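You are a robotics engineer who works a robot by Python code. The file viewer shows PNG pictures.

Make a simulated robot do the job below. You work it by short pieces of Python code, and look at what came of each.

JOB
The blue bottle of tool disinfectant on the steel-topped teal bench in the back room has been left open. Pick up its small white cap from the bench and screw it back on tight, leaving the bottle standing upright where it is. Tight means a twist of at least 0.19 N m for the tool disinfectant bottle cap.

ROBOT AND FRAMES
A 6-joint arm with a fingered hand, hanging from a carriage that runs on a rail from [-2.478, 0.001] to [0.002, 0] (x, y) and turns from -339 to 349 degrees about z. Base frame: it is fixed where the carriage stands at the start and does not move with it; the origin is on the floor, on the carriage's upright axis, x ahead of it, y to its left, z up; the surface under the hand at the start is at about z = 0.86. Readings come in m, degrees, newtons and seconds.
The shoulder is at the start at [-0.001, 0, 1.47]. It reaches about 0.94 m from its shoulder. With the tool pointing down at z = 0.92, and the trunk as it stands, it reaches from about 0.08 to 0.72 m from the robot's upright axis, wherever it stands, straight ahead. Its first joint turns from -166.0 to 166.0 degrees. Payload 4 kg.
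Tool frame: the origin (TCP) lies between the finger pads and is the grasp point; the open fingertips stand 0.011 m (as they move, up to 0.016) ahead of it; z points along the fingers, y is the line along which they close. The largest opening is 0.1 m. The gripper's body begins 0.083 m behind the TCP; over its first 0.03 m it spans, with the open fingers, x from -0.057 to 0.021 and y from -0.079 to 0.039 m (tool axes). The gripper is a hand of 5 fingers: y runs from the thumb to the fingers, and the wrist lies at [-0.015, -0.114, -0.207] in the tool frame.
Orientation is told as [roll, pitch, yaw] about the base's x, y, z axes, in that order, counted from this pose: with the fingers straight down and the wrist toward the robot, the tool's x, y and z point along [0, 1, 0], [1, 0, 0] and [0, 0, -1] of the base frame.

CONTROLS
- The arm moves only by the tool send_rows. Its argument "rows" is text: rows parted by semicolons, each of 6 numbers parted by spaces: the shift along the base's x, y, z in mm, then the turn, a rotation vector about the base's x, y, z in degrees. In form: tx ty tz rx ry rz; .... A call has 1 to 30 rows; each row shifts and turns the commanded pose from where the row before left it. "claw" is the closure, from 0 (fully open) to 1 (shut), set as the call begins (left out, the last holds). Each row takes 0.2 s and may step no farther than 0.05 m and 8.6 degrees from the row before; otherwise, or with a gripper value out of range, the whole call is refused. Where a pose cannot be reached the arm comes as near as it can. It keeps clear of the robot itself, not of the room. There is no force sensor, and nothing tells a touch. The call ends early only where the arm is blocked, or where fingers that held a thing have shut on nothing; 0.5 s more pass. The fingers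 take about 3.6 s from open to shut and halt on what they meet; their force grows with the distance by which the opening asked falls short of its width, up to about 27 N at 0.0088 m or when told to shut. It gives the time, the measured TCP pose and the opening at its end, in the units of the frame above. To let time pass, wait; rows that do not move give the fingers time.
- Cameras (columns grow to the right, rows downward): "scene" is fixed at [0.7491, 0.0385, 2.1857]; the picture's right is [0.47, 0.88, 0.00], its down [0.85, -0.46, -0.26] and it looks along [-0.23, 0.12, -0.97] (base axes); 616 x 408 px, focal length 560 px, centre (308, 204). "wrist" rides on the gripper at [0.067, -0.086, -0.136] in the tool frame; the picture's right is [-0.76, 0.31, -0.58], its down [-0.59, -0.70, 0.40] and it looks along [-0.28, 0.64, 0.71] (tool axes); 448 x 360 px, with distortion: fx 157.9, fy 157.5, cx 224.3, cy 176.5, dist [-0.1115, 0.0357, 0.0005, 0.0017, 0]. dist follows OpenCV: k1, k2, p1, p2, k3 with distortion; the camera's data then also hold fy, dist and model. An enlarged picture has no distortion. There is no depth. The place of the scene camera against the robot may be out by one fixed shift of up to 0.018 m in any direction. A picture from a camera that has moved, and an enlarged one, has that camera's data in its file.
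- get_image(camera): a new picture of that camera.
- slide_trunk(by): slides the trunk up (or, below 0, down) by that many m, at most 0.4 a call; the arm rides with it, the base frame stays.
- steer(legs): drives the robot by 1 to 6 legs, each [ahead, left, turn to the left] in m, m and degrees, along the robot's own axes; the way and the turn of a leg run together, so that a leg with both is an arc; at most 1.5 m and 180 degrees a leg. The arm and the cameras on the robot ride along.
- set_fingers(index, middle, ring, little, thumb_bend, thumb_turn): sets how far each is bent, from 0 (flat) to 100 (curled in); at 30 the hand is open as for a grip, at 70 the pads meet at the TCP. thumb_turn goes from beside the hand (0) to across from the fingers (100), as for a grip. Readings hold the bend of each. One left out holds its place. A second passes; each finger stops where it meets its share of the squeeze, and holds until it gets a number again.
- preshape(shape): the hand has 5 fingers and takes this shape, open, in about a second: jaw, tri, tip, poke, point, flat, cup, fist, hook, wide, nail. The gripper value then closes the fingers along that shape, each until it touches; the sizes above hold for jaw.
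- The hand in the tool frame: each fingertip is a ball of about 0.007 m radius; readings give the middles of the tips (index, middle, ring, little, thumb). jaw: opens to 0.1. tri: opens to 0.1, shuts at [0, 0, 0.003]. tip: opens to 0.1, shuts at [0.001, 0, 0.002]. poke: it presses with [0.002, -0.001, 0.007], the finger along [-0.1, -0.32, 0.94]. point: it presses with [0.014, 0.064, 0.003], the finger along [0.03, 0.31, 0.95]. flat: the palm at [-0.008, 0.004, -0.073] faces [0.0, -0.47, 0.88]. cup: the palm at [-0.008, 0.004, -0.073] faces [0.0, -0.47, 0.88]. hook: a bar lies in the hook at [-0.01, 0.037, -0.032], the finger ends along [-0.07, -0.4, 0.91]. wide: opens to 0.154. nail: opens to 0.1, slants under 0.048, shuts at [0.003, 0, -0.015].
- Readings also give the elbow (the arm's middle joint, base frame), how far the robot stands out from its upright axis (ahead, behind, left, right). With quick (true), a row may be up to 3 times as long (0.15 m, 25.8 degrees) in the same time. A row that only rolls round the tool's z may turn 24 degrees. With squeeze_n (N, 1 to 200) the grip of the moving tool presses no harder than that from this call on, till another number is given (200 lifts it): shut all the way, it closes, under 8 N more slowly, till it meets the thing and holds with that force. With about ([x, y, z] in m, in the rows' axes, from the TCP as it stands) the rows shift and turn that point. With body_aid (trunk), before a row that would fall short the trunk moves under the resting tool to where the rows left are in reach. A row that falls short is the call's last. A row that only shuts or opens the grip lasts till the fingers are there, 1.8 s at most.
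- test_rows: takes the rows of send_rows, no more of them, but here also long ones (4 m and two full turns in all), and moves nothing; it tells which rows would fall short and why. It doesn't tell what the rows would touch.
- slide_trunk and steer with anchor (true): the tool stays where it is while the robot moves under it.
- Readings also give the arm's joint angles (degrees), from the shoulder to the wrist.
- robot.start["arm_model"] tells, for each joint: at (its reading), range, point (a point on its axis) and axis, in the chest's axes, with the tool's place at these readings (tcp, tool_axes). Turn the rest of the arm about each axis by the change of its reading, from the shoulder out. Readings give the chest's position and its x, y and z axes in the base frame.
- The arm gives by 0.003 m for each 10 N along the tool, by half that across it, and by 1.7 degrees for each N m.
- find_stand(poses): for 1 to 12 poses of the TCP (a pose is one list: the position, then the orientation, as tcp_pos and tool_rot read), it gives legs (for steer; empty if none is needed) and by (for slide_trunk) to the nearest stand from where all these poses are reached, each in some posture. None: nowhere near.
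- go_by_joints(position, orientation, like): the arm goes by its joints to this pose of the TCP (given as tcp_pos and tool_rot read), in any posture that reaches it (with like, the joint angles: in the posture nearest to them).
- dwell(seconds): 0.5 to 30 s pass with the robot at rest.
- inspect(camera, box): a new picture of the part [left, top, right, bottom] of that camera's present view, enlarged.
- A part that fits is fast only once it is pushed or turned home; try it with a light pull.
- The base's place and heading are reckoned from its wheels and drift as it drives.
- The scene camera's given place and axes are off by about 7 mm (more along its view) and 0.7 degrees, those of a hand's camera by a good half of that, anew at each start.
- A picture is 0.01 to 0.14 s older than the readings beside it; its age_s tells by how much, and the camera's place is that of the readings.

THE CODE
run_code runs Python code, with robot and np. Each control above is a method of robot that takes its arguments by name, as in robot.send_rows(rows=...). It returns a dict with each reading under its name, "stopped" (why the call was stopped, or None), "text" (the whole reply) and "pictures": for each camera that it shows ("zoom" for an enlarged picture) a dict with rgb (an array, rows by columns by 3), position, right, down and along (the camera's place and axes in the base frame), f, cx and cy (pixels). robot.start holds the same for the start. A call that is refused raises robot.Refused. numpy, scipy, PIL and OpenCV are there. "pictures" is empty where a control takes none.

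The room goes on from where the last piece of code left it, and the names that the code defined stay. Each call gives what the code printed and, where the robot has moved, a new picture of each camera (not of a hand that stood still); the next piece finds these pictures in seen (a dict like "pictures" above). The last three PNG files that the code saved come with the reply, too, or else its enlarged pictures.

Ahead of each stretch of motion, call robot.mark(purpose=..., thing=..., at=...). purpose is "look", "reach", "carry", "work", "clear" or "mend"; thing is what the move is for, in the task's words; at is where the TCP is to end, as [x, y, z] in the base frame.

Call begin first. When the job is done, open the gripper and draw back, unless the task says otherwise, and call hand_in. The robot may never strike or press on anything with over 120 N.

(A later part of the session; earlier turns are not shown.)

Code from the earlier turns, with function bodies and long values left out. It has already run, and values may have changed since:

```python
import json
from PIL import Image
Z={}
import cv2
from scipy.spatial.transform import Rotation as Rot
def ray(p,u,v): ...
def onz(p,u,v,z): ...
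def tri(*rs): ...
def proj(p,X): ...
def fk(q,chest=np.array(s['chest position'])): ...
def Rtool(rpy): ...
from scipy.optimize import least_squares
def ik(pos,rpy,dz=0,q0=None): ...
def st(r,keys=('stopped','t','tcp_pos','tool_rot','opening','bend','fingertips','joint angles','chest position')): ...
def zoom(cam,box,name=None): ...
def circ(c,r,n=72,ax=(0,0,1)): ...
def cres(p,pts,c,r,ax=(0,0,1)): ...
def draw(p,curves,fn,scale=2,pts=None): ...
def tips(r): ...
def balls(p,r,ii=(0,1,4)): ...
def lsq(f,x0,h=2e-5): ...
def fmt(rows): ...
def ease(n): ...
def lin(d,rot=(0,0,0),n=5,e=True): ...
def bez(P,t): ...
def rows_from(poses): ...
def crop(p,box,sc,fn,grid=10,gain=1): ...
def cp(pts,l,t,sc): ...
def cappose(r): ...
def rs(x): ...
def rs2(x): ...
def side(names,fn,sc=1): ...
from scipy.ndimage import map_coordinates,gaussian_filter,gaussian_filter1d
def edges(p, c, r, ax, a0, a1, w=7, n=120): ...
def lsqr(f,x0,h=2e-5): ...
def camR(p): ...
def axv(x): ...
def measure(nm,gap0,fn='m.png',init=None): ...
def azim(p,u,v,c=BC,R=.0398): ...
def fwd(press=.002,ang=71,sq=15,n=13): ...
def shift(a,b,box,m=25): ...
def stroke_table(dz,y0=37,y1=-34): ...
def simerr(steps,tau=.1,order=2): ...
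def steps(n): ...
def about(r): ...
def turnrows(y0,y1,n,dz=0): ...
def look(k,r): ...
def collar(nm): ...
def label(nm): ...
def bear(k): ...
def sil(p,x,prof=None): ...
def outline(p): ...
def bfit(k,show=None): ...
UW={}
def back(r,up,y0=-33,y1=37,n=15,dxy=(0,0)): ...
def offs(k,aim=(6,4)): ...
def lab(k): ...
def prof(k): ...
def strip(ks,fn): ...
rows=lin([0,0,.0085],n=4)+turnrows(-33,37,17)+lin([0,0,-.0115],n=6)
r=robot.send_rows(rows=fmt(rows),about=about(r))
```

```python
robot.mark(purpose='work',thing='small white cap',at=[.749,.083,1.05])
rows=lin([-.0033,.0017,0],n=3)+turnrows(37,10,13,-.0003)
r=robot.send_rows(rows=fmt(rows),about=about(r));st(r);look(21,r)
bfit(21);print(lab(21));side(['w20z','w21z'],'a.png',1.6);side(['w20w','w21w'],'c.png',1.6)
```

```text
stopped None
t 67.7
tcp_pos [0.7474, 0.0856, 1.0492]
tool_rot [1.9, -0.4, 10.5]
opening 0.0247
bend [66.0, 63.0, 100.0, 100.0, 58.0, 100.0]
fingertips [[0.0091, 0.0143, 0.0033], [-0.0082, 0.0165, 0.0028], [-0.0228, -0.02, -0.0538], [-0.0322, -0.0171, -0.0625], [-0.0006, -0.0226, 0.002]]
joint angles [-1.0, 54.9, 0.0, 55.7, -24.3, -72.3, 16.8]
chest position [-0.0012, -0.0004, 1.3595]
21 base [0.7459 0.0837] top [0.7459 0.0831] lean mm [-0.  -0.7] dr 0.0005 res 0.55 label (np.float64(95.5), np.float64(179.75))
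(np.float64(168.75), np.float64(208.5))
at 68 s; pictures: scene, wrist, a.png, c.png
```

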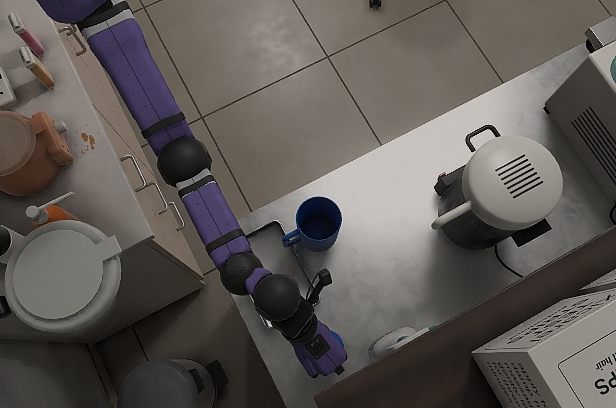

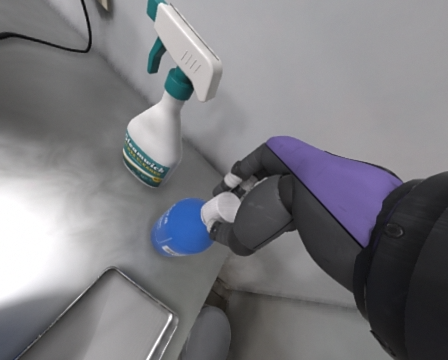

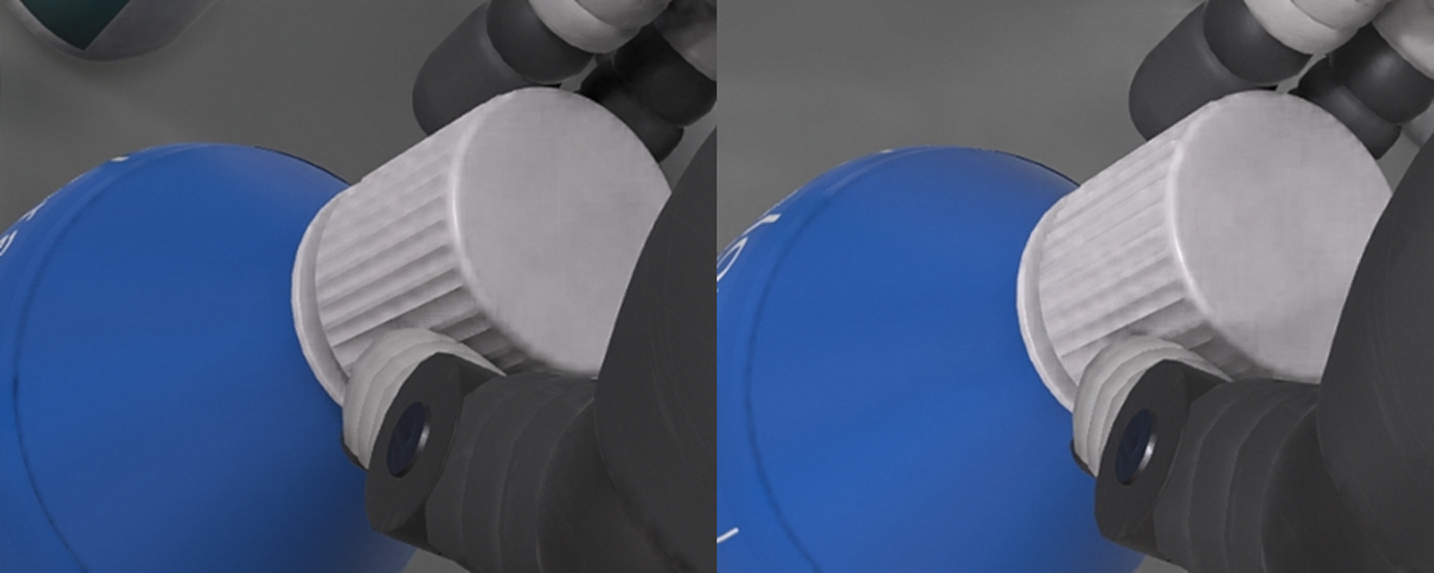

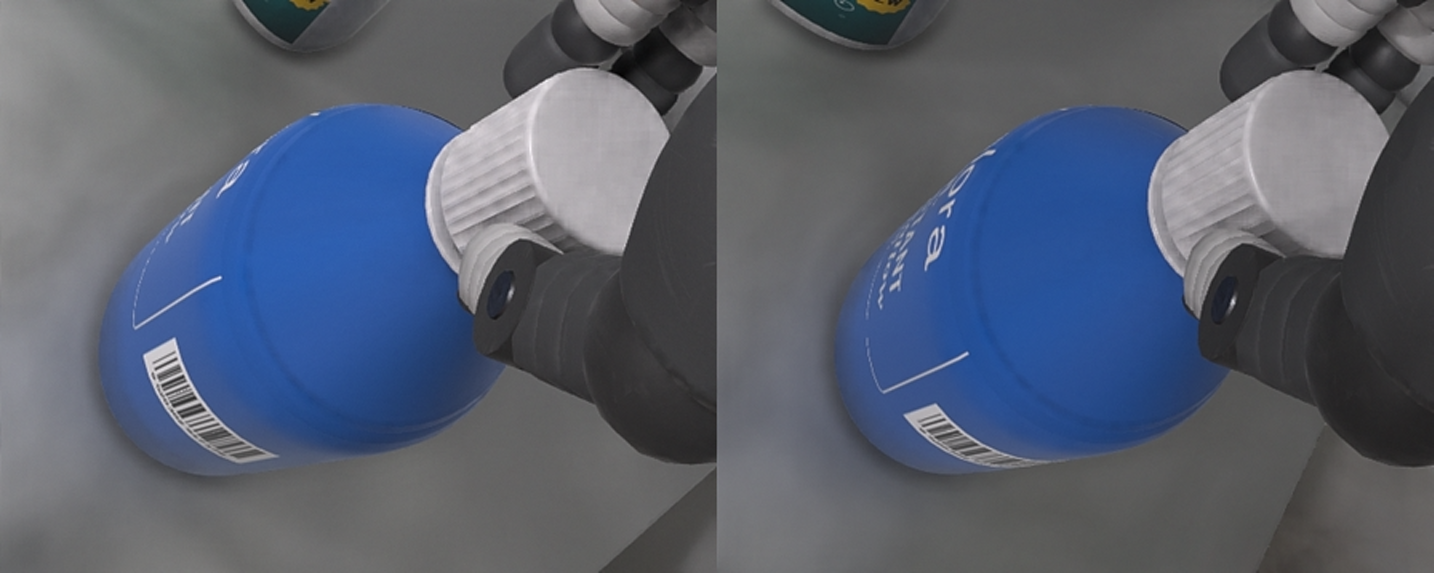

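```python
r=robot.send_rows(rows=fmt(turnrows(10,-33,19,-.0005)),about=about(r));st(r);look(22,r)
bfit(22)
def rel(a,b,rng=(-80,80)):
    def pre(k):
        U=UW[k][...,0].astype(np.float32);m=cv2.erode((UW[k].sum(2)>0).astype(np.uint8),np.ones((1,81)))
        U=gaussian_filter(U,2.5)-gaussian_filter(U,12);return (U*m)[5:150],m[5:150]
    A,ma=pre(a);B,mb=pre(b);best=(-9,0)
    for sft in range(rng[0]*4,rng[1]*4):
        A2=np.roll(A,sft,1);m=np.roll(ma,sft,1)*mb
        if m[0].sum()<100: continue
        c=(A2*B*m).sum()/np.sqrt((A2*A2*m).sum()*(B*B*m).sum())
        if c>best[0]:best=(c,sft/4)
    return best[1],round(float(best[0]),2)
print(rel(20,21),rel(21,22))
side(['w19z','w22z'],'a.png',1.6);side(['w21w','w22w'],'c.png',1.6)
Image.fromarray(np.vstack([UW[k][:150,160:1040] for k in (8,19,20,21,22)])).save('b.png')
```

```text
stopped None
t 71.9
tcp_pos [0.7491, 0.0837, 1.05]
tool_rot [2.2, -0.3, -32.1]
opening 0.024
bend [66.0, 63.0, 100.0, 100.0, 58.0, 100.0]
fingertips [[0.0076, 0.0138, 0.0032], [-0.0082, 0.0165, 0.0028], [-0.0228, -0.02, -0.0538], [-0.0322, -0.0171, -0.0625], [-0.0005, -0.0237, 0.0017]]
joint angles [-16.9, 66.1, 0.0, 33.5, 57.3, -58.7, -9.8]
chest position [-0.0012, -0.0004, 1.3595]
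22 base [0.7462 0.0851] top [0.7471 0.0845] lean mm [ 0.9 -0.5] dr 0.0006 res 0.65 label (np.float64(57.5), np.float64(173.5))
(-3.75, 0.95) (-21.25, 0.94)
at 72 s; pictures: scene, wrist, a.png, c.png, b.png
```

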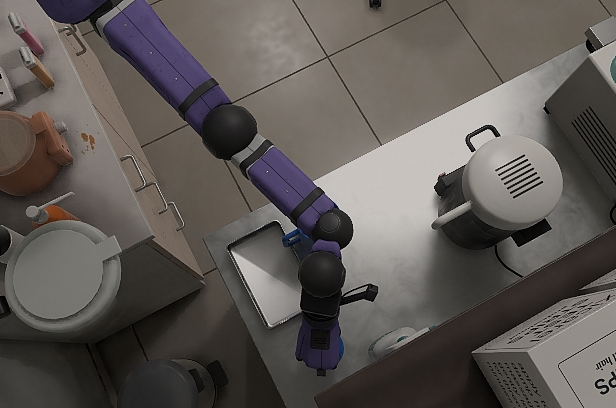

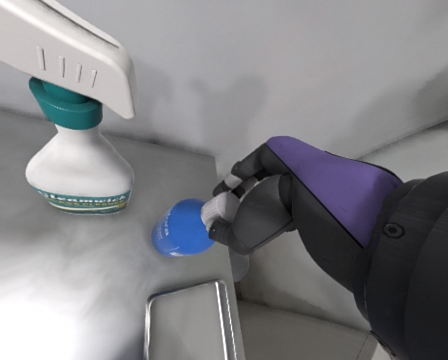

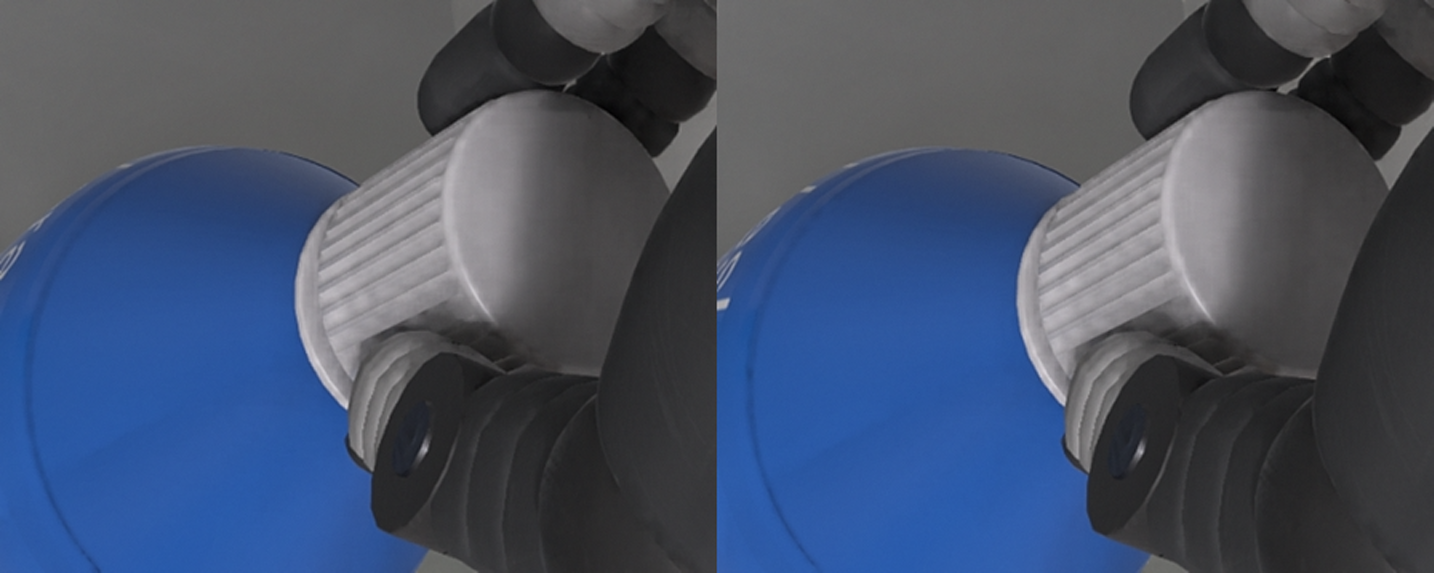

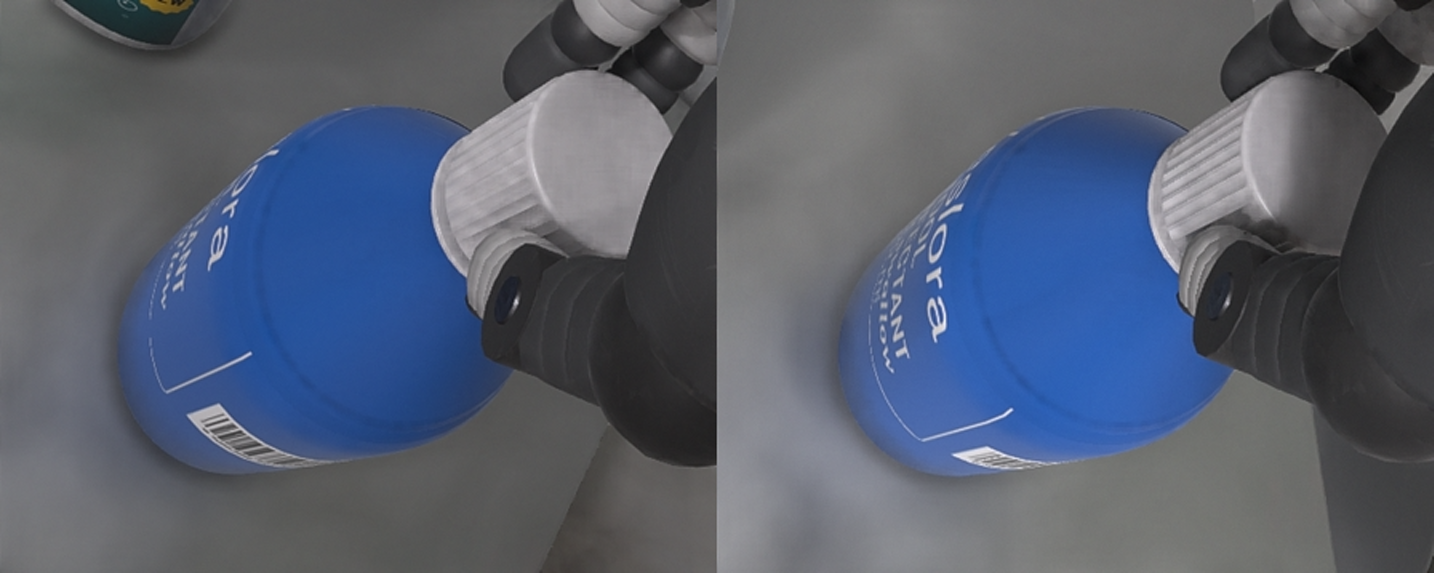

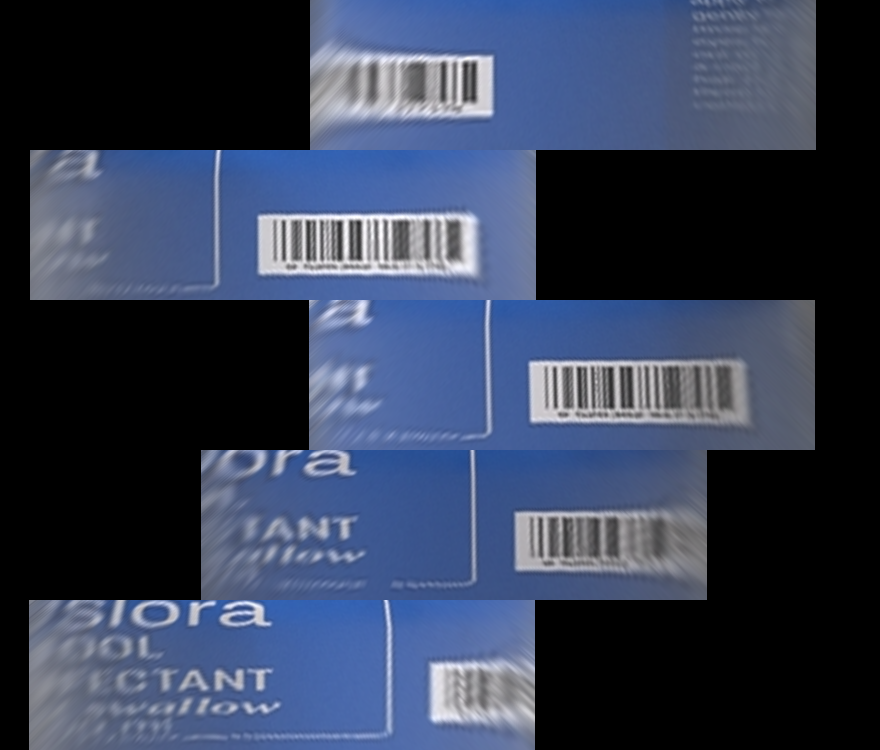

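```python
strip((8,16,17,18,19,20,21,22),'a.png')
im=np.vstack([prof(k)[200:380] for k in (16,17,18,19,20,21,22)]);im=cv2.resize(im,None,fx=3,fy=.8)
g=im[...,0].astype(float);g=np.clip(128+6*(g-gaussian_filter(g,(0,25))),0,255).astype(np.uint8);Image.fromarray(g).save('b.png')
zoom('scene',[280,300,380,390],'s22')
```

```text
at 72 s; pictures: a.png, b.png
```

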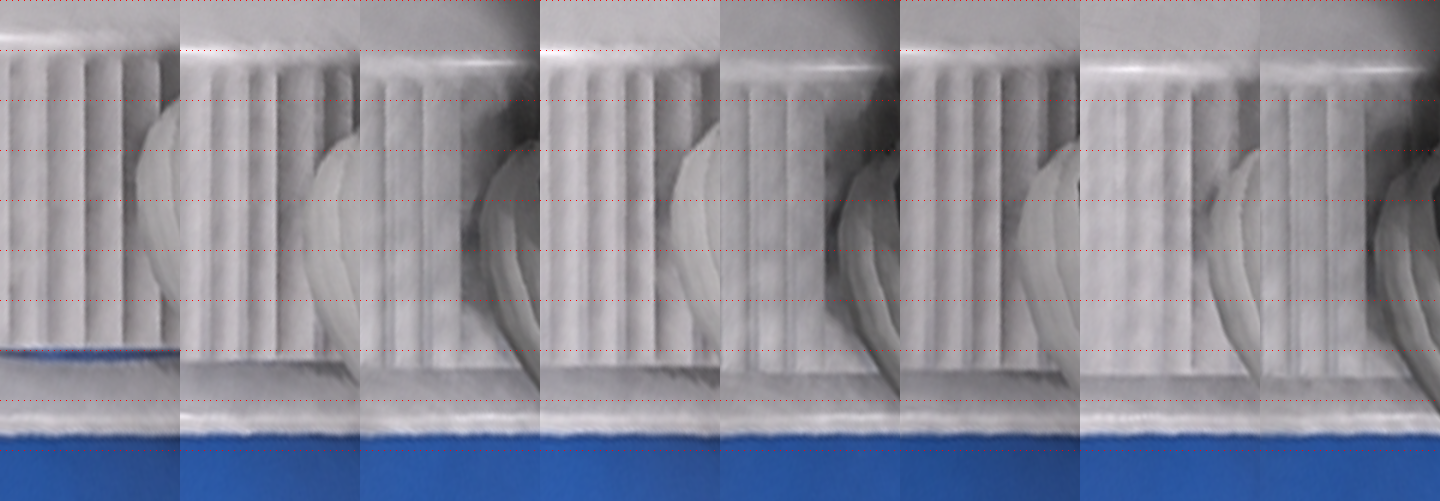

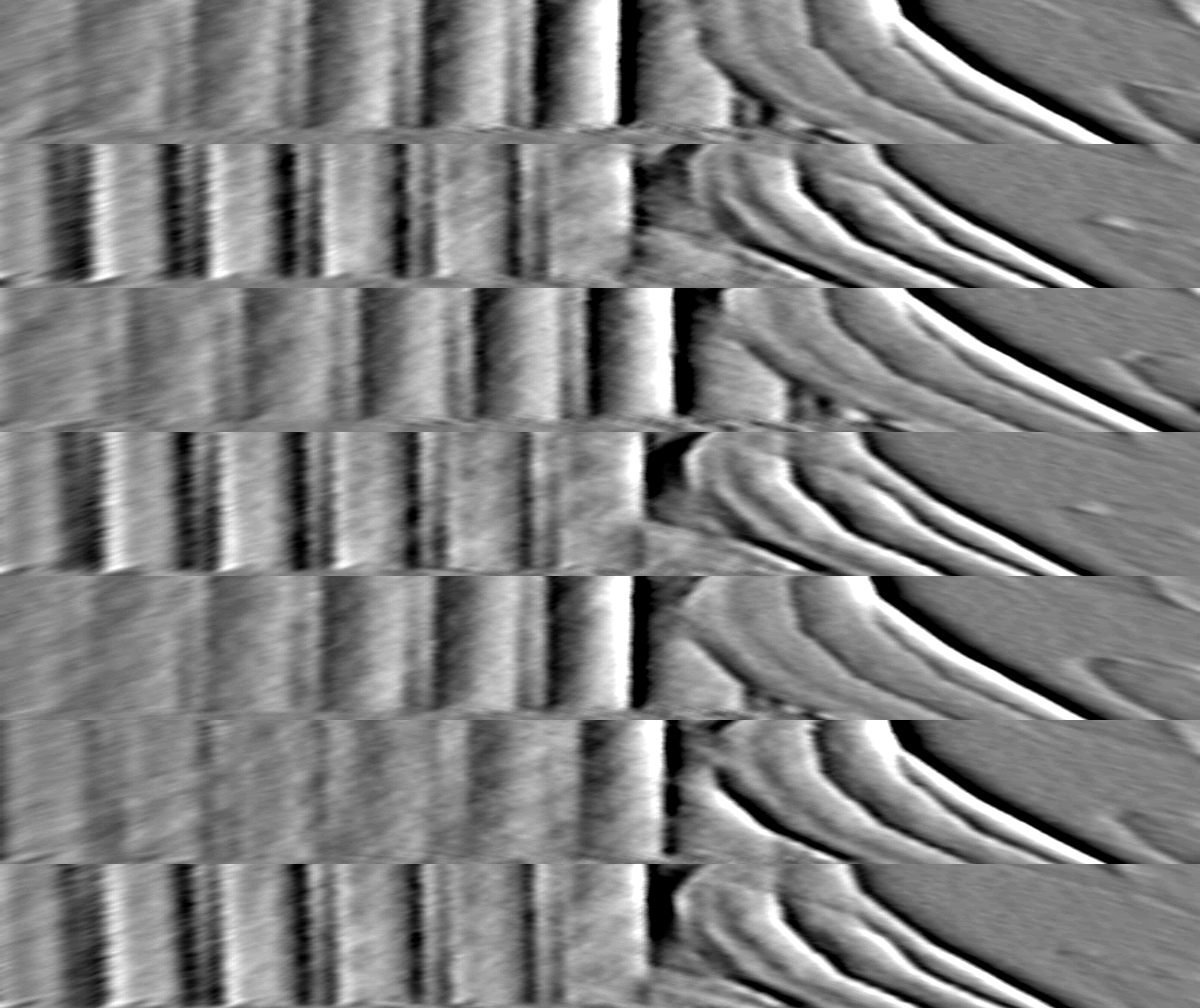

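```python
robot.mark(purpose='work',thing='small white cap',at=[.749,.084,1.05])
r=back(r,.0088,dxy=(.0025,-.002));st(r);look(23,r);bfit(23);print(rel(22,23),lab(23),offs(23,(17,1.5)))
side(['w16z','w23z'],'a.png',1.6)
```

```text
stopped None
t 76.0
tcp_pos [0.7467, 0.0849, 1.0517]
tool_rot [1.6, -0.1, 37.3]
opening 0.0488
bend [51.0, 50.0, 94.0, 96.0, 50.0, 100.0]
fingertips [[0.0079, 0.0315, 0.0047], [-0.0097, 0.0312, 0.004], [-0.0231, -0.0158, -0.0416], [-0.0325, -0.0159, -0.0488], [-0.0005, -0.0318, 0.0031]]
joint angles [5.2, 71.8, 0.0, 21.5, -48.1, -55.2, 7.0]
chest position [-0.0018, -0.0005, 1.3595]
23 base [0.7465 0.0828] top [0.7442 0.0823] lean mm [-2.3 -0.5] dr 0.0014 res 0.74 label (np.float64(135.75), np.float64(179.75))
(-0.75, 0.59) (np.float64(146.75), np.float64(201.5)) (array([-0.28, -0.39]), array([-0.0034,  0.0016]))
at 76 s; pictures: scene, wrist, a.png
```

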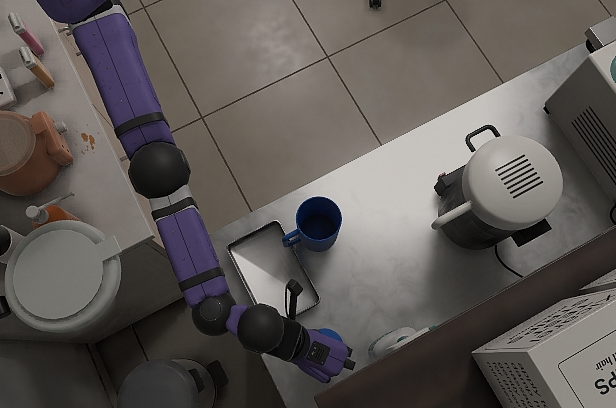

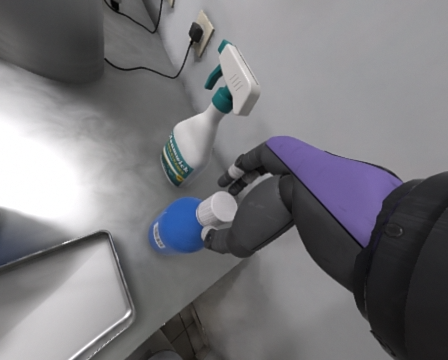

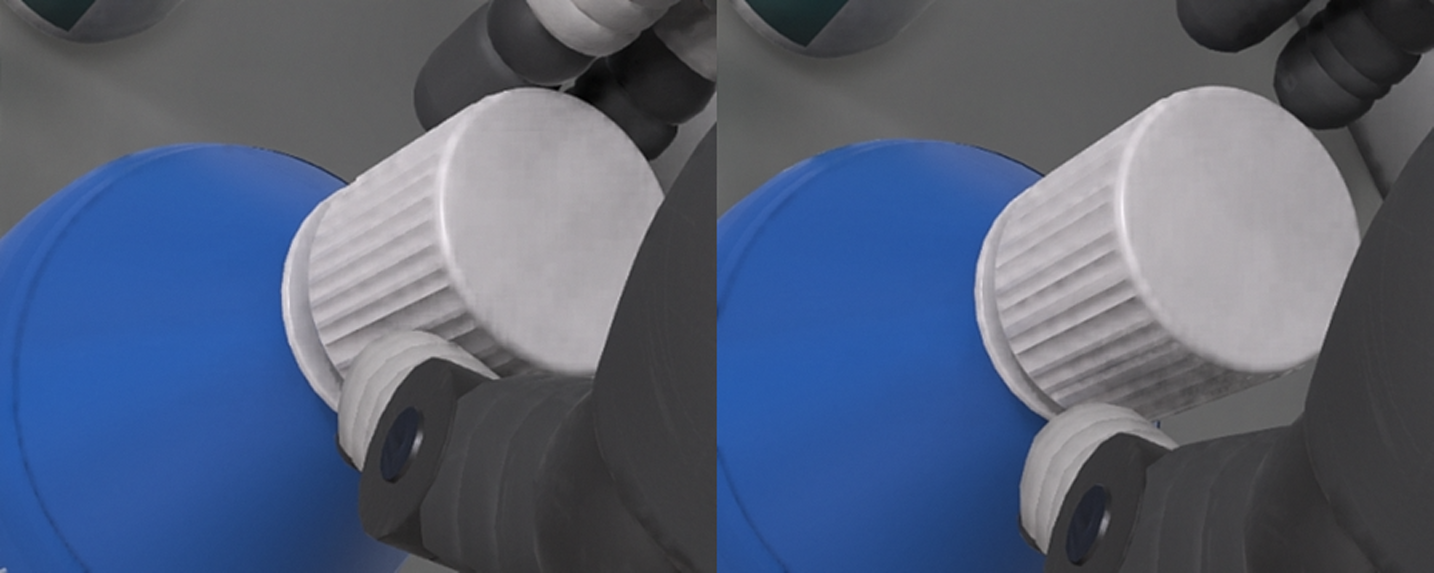

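```python
sh,d=offs(23,(9,3));print(d)
robot.mark(purpose='work',thing='small white cap',at=[.746,.085,1.05])
r=robot.send_rows(rows=fmt(lin([d[0],d[1],-.001],n=2)+[[0]*6]*6+lin([-.0028,.0005,-.009],n=5)),claw=1,squeeze_n=23);st(r);look(24,r);bfit(24);print(offs(24),lab(24))
side(['w23z','w24z'],'a.png',1.6);side(['w23w','w24w'],'c.png',1.6)
```

```text
[-0.0016  0.0013]
stopped None
t 79.0
tcp_pos [0.7473, 0.0852, 1.0499]
tool_rot [1.4, -0.4, 37.2]
opening 0.0202
bend [64.0, 63.0, 100.0, 100.0, 57.0, 100.0]
fingertips [[0.0074, 0.014, 0.0036], [-0.0078, 0.0161, 0.0023], [-0.0231, -0.02, -0.0539], [-0.032, -0.0164, -0.0612], [0.0, -0.0237, 0.0029]]
joint angles [5.1, 70.0, 0.0, 24.8, -49.1, -56.0, 8.4]
chest position [-0.001, -0.0005, 1.3596]
24 base [0.7464 0.0835] top [0.7447 0.0832] lean mm [-1.7 -0.3] dr 0.0013 res 0.68 label (np.float64(136.75), np.float64(179.75))
(array([12.71,  2.61]), array([ 0.0015, -0.0003])) (np.float64(147.75), np.float64(202.0))
at 79 s; pictures: scene, wrist, a.png, c.png
```

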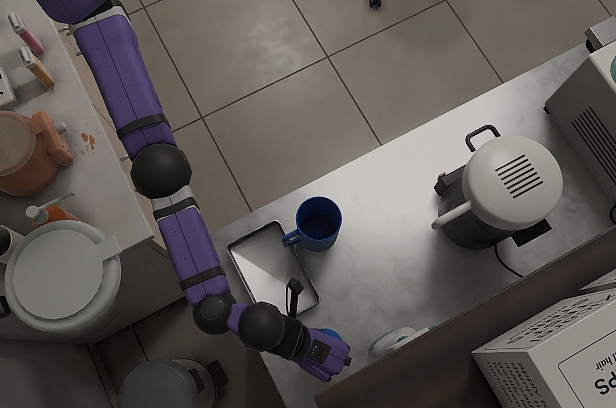

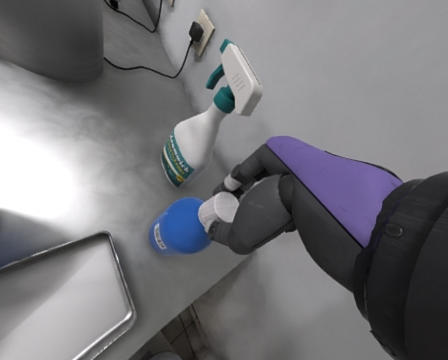

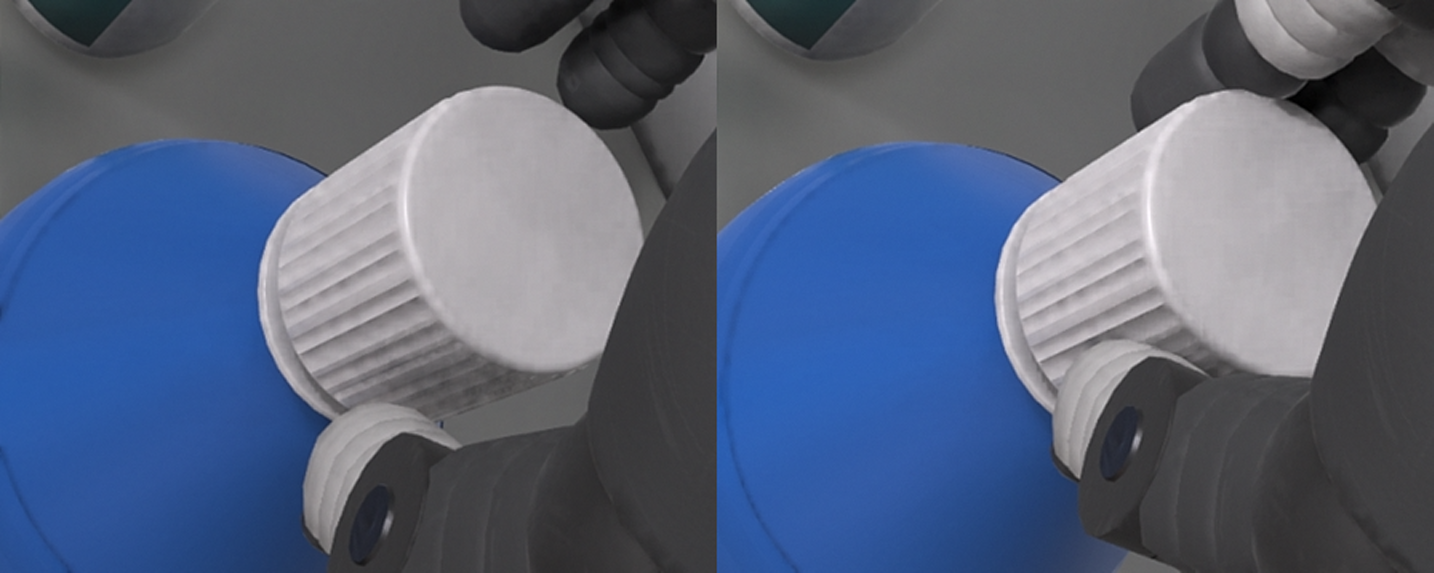

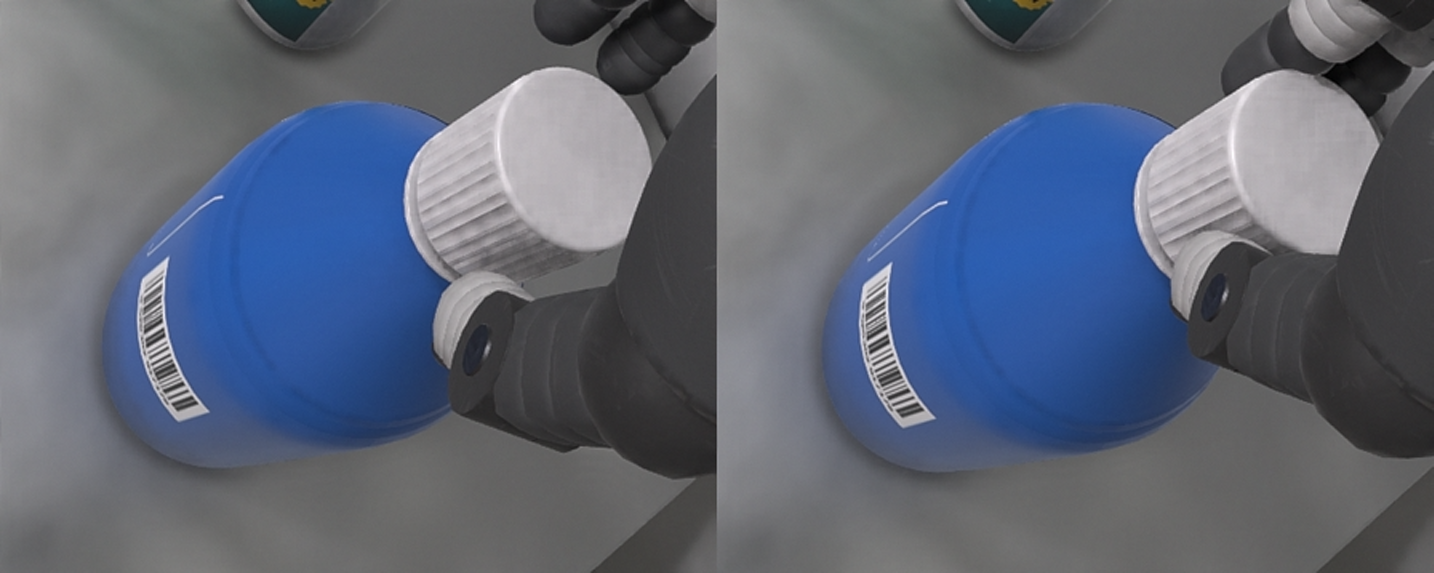

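```python
AT=np.array([-.0012,-.0027,0])
r=robot.send_rows(rows=fmt(turnrows(37,10,13,-.0003)),about=about(r));st(r);look(25,r)
bfit(25);print(lab(25),rel(24,25));side(['w24z','w25z'],'a.png',1.6);side(['w24w','w25w'],'c.png',1.6)
```

```text
stopped None
t 82.1
tcp_pos [0.7469, 0.0856, 1.0487]
tool_rot [1.7, -0.4, 10.8]
opening 0.021
bend [64.0, 63.0, 100.0, 100.0, 57.0, 100.0]
fingertips [[0.0083, 0.0157, 0.0047], [-0.0078, 0.0161, 0.0023], [-0.0227, -0.0194, -0.0543], [-0.0325, -0.0168, -0.0631], [0.0014, -0.0224, 0.0028]]
joint angles [-1.0, 54.8, 0.0, 56.1, -24.9, -72.6, 17.1]
chest position [-0.0013, -0.0003, 1.3595]
25 base [0.743  0.0854] top [0.7422 0.0861] lean mm [-0.8  0.7] dr 0.0009 res 0.63 label (np.float64(113.75), np.float64(178.75))
(np.float64(124.25), np.float64(178.75)) (-23.5, 0.91)
at 82 s; pictures: scene, wrist, a.png, c.png
```

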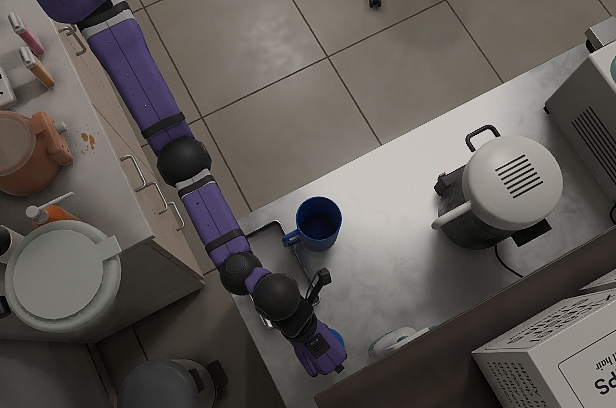

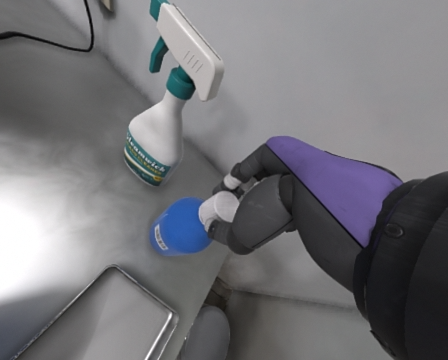

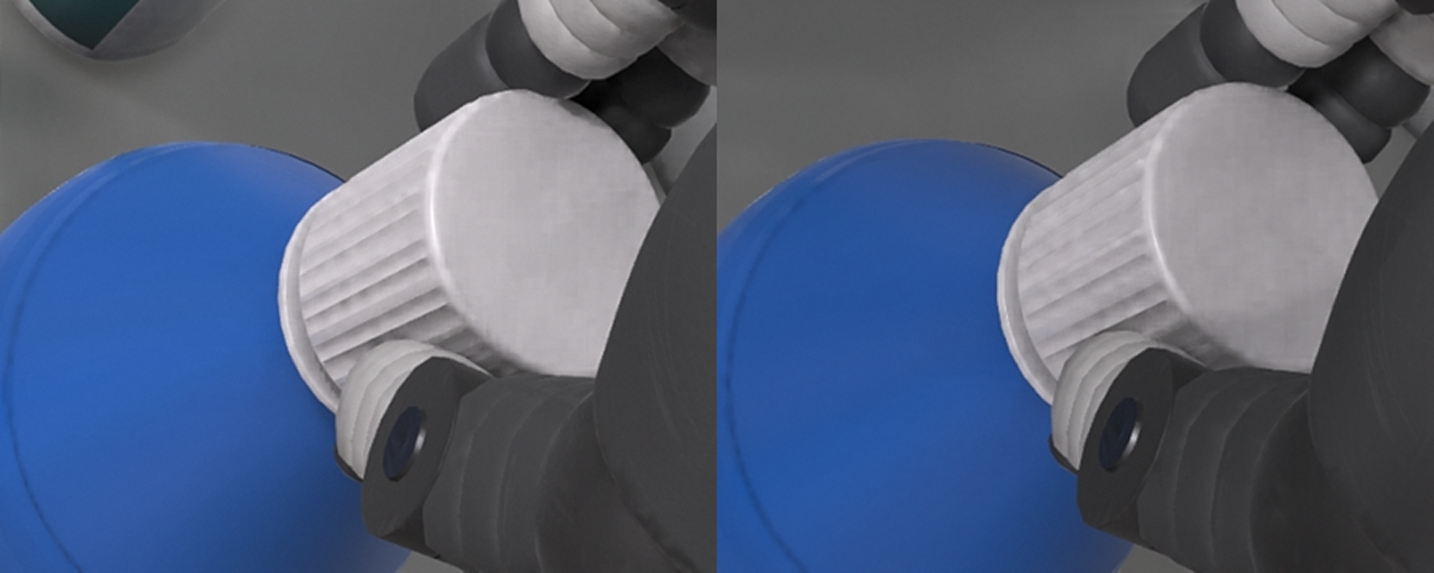

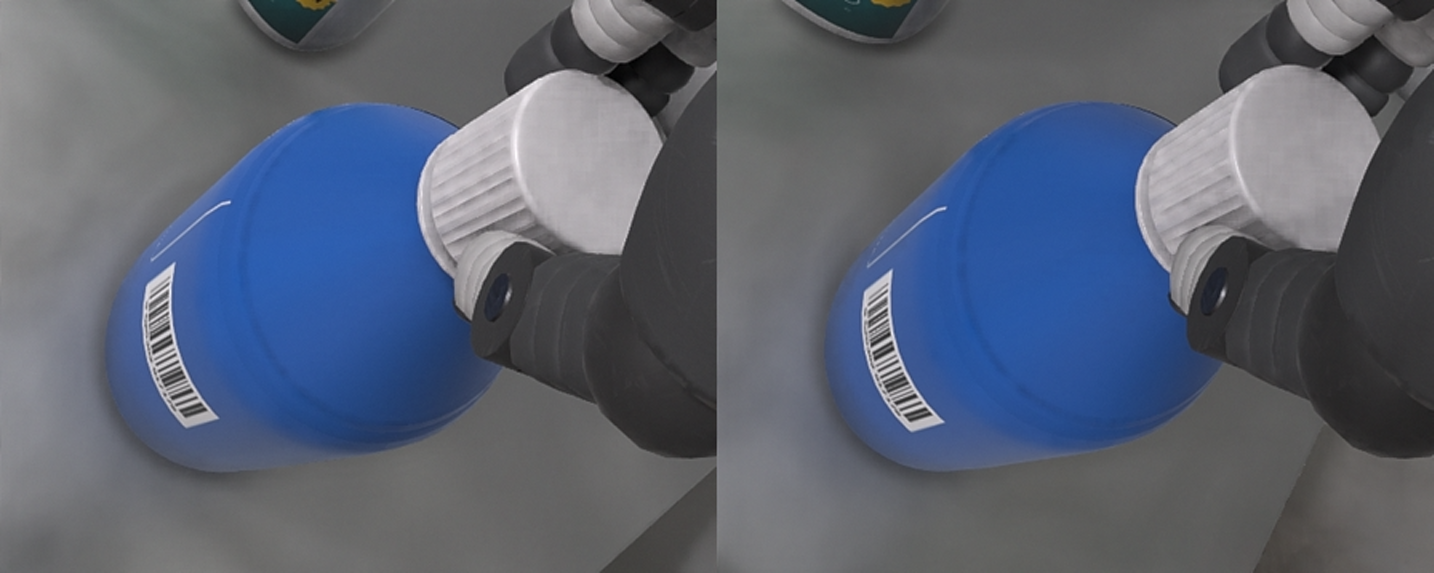

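```python
import os,glob
fs=sorted(glob.glob('*wrist*'));print(fs[-40:]);print(os.listdir('.')[:10])
WF={25:seen['wrist']}
```

```text
[]
['now.json', '.link', '.new', 'a.png', '.mark', 'c.png', '.shown', 'printed.txt', 'pics', 'b.png']
at 82 s; pictures: none, as the robot has not moved
```

```python
fs=sorted(glob.glob('pics/*wrist*'))
for f_ in fs: 
    im=Image.open(f_);print(f_,im.size,str(im.info)[:230])
```

```text
Traceback (most recent call last):
  File "code46", line 4, in <module>
    im=Image.open(f_);print(f_,im.size,str(im.info)[:230])
PIL.UnidentifiedImageError: cannot identify image file 'pics/000_wrist.json'
at 82 s; pictures: none, as the robot has not moved
```

```python
print(open('pics/000_wrist.json').read())
for f_ in sorted(glob.glob('pics/*wrist.json')):
    j=json.load(open(f_));print(f_,j.get('position'),j.get('along'))
print({k:Z['w%dz'%k]['position'] for k in (9,13,14,17,19,21,22,24,25)})
```

```text
{"position": [0.3985, 0.1511, 1.3386], "right": [0.3081, -0.7573, 0.5758], "down": [-0.7028, -0.5891, -0.3988], "along": [0.6413, -0.2818, -0.7137], "f": 157.9, "cx": 224.3, "cy": 176.5, "fy": 157.5, "dist": [-0.1115, 0.0357, 0.0005, 0.0017, 0], "model": "radial", "age_s": 0.051}
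pics/000_wrist.json [0.3985, 0.1511, 1.3386] [0.6413, -0.2818, -0.7137]
pics/001_wrist.json [0.3985, 0.1511, 1.3386] [0.6413, -0.2818, -0.7137]
pics/009_wrist.json [0.3985, 0.1511, 1.3386] [0.6413, -0.2818, -0.7137]
pics/013_wrist.json [0.3985, 0.1511, 1.3386] [0.6413, -0.2818, -0.7137]
pics/016_wrist.json [0.3445, 0.3631, 1.1734] [0.683, 0.1598, -0.7128]
pics/021_wrist.json [0.3435, 0.3629, 1.0654] [0.6848, 0.1606, -0.7107]
pics/024_wrist.json [0.3435, 0.3629, 1.0654] [0.6848, 0.1606, -0.7107]
pics/027_wrist.json [0.3393, 0.3602, 1.0168] [0.6836, 0.1592, -0.7122]
pics/030_wrist.json [0.3394, 0.3604, 1.0171] [0.6839, 0.1594, -0.7119]
pics/032_wrist.json [0.3394, 0.3604, 1.0171] [0.6839, 0.1594, -0.7119]
pics/037_wrist.json [0.6402, 0.1017, 1.2495] [0.7012, 0.0485, -0.7113]
pics/042_wrist.json [0.6402, 0.1017, 1.2495] [0.7012, 0.0485, -0.7113]
pics/045_wrist.json [0.6408, 0.0816, 1.2212] [0.6691, 0.18, -0.721]
pics/048_wrist.json [0.6425, 0.0797, 1.2029] [0.6707, 0.1797, -0.7196]
pics/051_wrist.json [0.6429, 0.0812, 1.1932] [0.6723, 0.1791, -0.7182]
pics/056_wrist.json [0.7116, 0.1795, 1.1931] [0.4001, -0.5689, -0.7185]
pics/060_wrist.json [0.6418, 0.0794, 1.1918] [0.6695, 0.1805, -0.7206]
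pics/067_wrist.json [0.6463, 0.0802, 1.191] [0.6721, 0.1801, -0.7182]
pics/071_wrist.json [0.6627, 0.1383, 1.1907] [0.6584, -0.2315, -0.7162]
pics/075_wrist.json [0.7118, 0.175, 1.19] [0.4103, -0.5633, -0.7172]
pics/079_wrist.json [0.6439, 0.0782, 1.1917] [0.6707, 0.184, -0.7185]
pics/083_wrist.json [0.6435, 0.0764, 1.189] [0.672, 0.1826, -0.7177]
pics/087_wrist.json [0.7149, 0.1754, 1.1871] [0.4054, -0.5635, -0.7199]
pics/091_wrist.json [0.6404, 0.0817, 1.1912] [0.6694, 0.1831, -0.72]
pics/095_wrist.json [0.7112, 0.1809, 1.1866] [0.4091, -0.5646, -0.7169]
pics/099_wrist.json [0.6425, 0.0827, 1.187] [0.6707, 0.1825, -0.7189]
pics/103_wrist.json [0.651, 0.1311, 1.1861] [0.6846, -0.1372, -0.7159]
pics/107_wrist.json [0.7098, 0.1829, 1.1867] [0.41, -0.5585, -0.7211]
pics/112_wrist.json [0.6413, 0.0808, 1.1908] [0.6704, 0.1811, -0.7196]
pics/116_wrist.json [0.6402, 0.0839, 1.1865] [0.6742, 0.1785, -0.7167]
pics/120_wrist.json [0.6487, 0.1318, 1.1864] [0.6823, -0.1367, -0.7182]
{9: array([0.7116, 0.1795, 1.1931]), 13: array([0.6627, 0.1383, 1.1907]), 14: array([0.7118, 0.175 , 1.19  ]), 17: array([0.7149, 0.1754, 1.1871]), 19: array([0.7112, 0.1809, 1.1866]), 21: array([0.651 , 0.1311, 1.1861]), 22: array([0.7098, 0.1829, 1.1867]), 24: array([0.6402, 0.0839, 1.1865]), 25: array([0.6487, 0.1318, 1.1864])}
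at 82 s; pictures: none, as the robot has not moved
```

```python
def loadw(n):
    j=json.load(open('pics/%03d_wrist.json'%n));p={k:(np.array(v) if isinstance(v,list) else v) for k,v in j.items()};p['rgb']=np.array(Image.open('pics/%03d_wrist.png'%n).convert('RGB'));return p
WF={k:loadw(n) for k,n in {6:45,7:48,8:51,9:56,10:60,12:67,13:71,14:75,15:79,16:83,17:87,18:91,19:95,20:99,21:103,22:107,23:112,24:116,25:120}.items()}
HM=np.full((360,448),255,np.uint8);cv2.fillPoly(HM,[np.array([(138,240),(160,195),(205,178),(240,140),(275,125),(400,165),(448,160),(448,360),(360,360),(340,300),(290,245),(245,265),(170,270)])],0)
HM[:6]=0;HM[-6:]=0;HM[:,:6]=0;HM[:,-6:]=0
def depth(o,d):
    ts=[]
    if d[0]>0:
        t=(.795-o[0])/d[0];X=o+t*d
        if .16<X[1]<.285 and .861<X[2]<1.15: ts.append(t)
        ts.append((.945-o[0])/d[0])
    if d[2]<0:
        t=(.865-o[2])/d[2];X=o+t*d
        if X[0]>.39 and X[1]>-.065: ts.append(t)
        ts.append(-o[2]/d[2])
    return min(ts+[2.])
def orth(R): u,_,v=np.linalg.svd(R);return u@v
def reg(a,b):
    A,B=WF[a],WF[b]
    def g(p):
        x=np.log(cv2.cvtColor(p['rgb'],cv2.COLOR_RGB2GRAY).astype(np.float32)+10);x=gaussian_filter(x,.8)-gaussian_filter(x,5);return np.clip(128+x*250,0,255).astype(np.uint8)
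    ga,gb=g(A),g(B);P=cv2.goodFeaturesToTrack(ga,300,.02,5,mask=HM,blockSize=7)
    Qq,ok,err=cv2.calcOpticalFlowPyrLK(ga,gb,P,None,winSize=(13,13),maxLevel=1,criteria=(3,50,.001));k=ok[:,0]>0;P=P[k,0];Qq=Qq[k,0]
    RA=orth(camR(A));A=dict(A,right=RA[:,0],down=RA[:,1],along=RA[:,2])
    X=np.array([o+d*depth(o,d) for o,d in (ray(A,*q) for q in P)])
    def f(x):
        R=Rot.from_rotvec(x[:3]).as_matrix()@RA
        return (proj(dict(A,position=A['position']+x[3:],right=R[:,0],down=R[:,1],along=R[:,2]),X)-Qq).ravel()
    o=least_squares(f,np.zeros(6),loss='cauchy',f_scale=.1,x_scale=.001,diff_step=None,jac='3-point')
    sg=1.48*np.median(abs(o.fun));C=np.linalg.inv(o.jac.T@o.jac)*sg**2
    print(a,'->',b,'n',len(P),'rot deg',np.degrees(o.x[:3]).round(3),'+-%.3f'%np.degrees(C[2,2]**.5),'cam mm',(o.x[3:]*1000).round(2),'res %.2f'%sg)
    return o.x
for a_,b_ in ((21,25),(9,14),(14,17),(17,19),(19,22),(14,22),(10,15),(15,18),(18,20),(15,23),(23,24),(15,16)): reg(a_,b_)
```

```text
21 -> 25 n 98 rot deg [-0.216  0.176  0.349] +-0.038 cam mm [-1.42 -0.14 -0.01] res 0.21
9 -> 14 n 55 rot deg [-0.359 -0.127  0.696] +-0.102 cam mm [-0.81 -2.96 -1.77] res 0.39
14 -> 17 n 53 rot deg [-0.056  0.163 -0.103] +-0.038 cam mm [ 1.79 -0.15 -1.53] res 0.15
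17 -> 19 n 53 rot deg [-0.134  0.733  0.528] +-2.478 cam mm [ 0.53 -0.61  0.85] res 5.44
19 -> 22 n 47 rot deg [0.511 0.176 0.19 ] +-0.036 cam mm [-1.62  0.7  -0.14] res 0.14
14 -> 22 n 49 rot deg [0.823 0.63  0.588] +-0.271 cam mm [-1.35  3.74 -2.67] res 0.77
10 -> 15 n 85 rot deg [-0.009 -0.092  0.181] +-0.021 cam mm [ 1.63 -0.48 -0.22] res 0.15
15 -> 18 n 93 rot deg [0.044 0.085 0.006] +-0.025 cam mm [-3.91  2.01 -0.95] res 0.21
18 -> 20 n 89 rot deg [-0.129 -0.085 -0.004] +-0.025 cam mm [ 2.56  0.87 -2.98] res 0.20
15 -> 23 n 93 rot deg [ 0.011  0.122 -0.08 ] +-0.030 cam mm [-2.97  1.78 -1.99] res 0.21
23 -> 24 n 93 rot deg [-0.071 -0.328 -0.143] +-0.021 cam mm [-1.46  2.22 -2.9 ] res 0.19
15 -> 16 n 93 rot deg [-0.001 -0.102 -0.074] +-0.024 cam mm [-0.95 -2.92 -2.75] res 0.20
at 82 s; pictures: none, as the robot has not moved
```

```python
robot.mark(purpose='work',thing='small white cap',at=[.747,.084,1.048])
r=robot.send_rows(rows=fmt(lin([-.001,0,-.0045],n=4)+turnrows(10,-8,13,0)),about=about(r),claw=1,squeeze_n=25);st(r);look(26,r)
bfit(26);print(lab(26),rel(25,26));side(['w25z','w26z'],'a.png',1.6);side(['w25w','w26w'],'c.png',1.6)
def ribs(ks,fn='b.png'):
    im=np.vstack([prof(k)[100:430] for k in ks]);im=cv2.resize(im,None,fx=3,fy=.6)
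    g=im[...,0].astype(float);g=np.clip(128+6*(g-gaussian_filter(g,(10,25))),0,255).astype(np.uint8);Image.fromarray(g).save(fn)
ribs((23,24,25,26))
```

```text
stopped None
t 85.8
tcp_pos [0.746, 0.0847, 1.0495]
tool_rot [1.9, -0.5, -7.2]
opening 0.0224
bend [65.0, 63.0, 100.0, 100.0, 56.0, 100.0]
fingertips [[0.01, 0.0154, 0.0044], [-0.0078, 0.0161, 0.0023], [-0.0227, -0.0194, -0.0543], [-0.0325, -0.0168, -0.0631], [-0.0005, -0.0236, 0.0018]]
joint angles [-10.7, 54.5, 0.0, 56.8, 31.5, -72.2, -14.8]
chest position [-0.0008, -0.0002, 1.3595]
26 base [0.746  0.0854] top [0.745  0.0864] lean mm [-1.  1.] dr 0.0009 res 0.69 label (np.float64(100.75), np.float64(165.75))
(np.float64(111.25), np.float64(166.0)) (-13.0, 0.96)
at 86 s; pictures: scene, wrist, a.png, c.png, b.png
```

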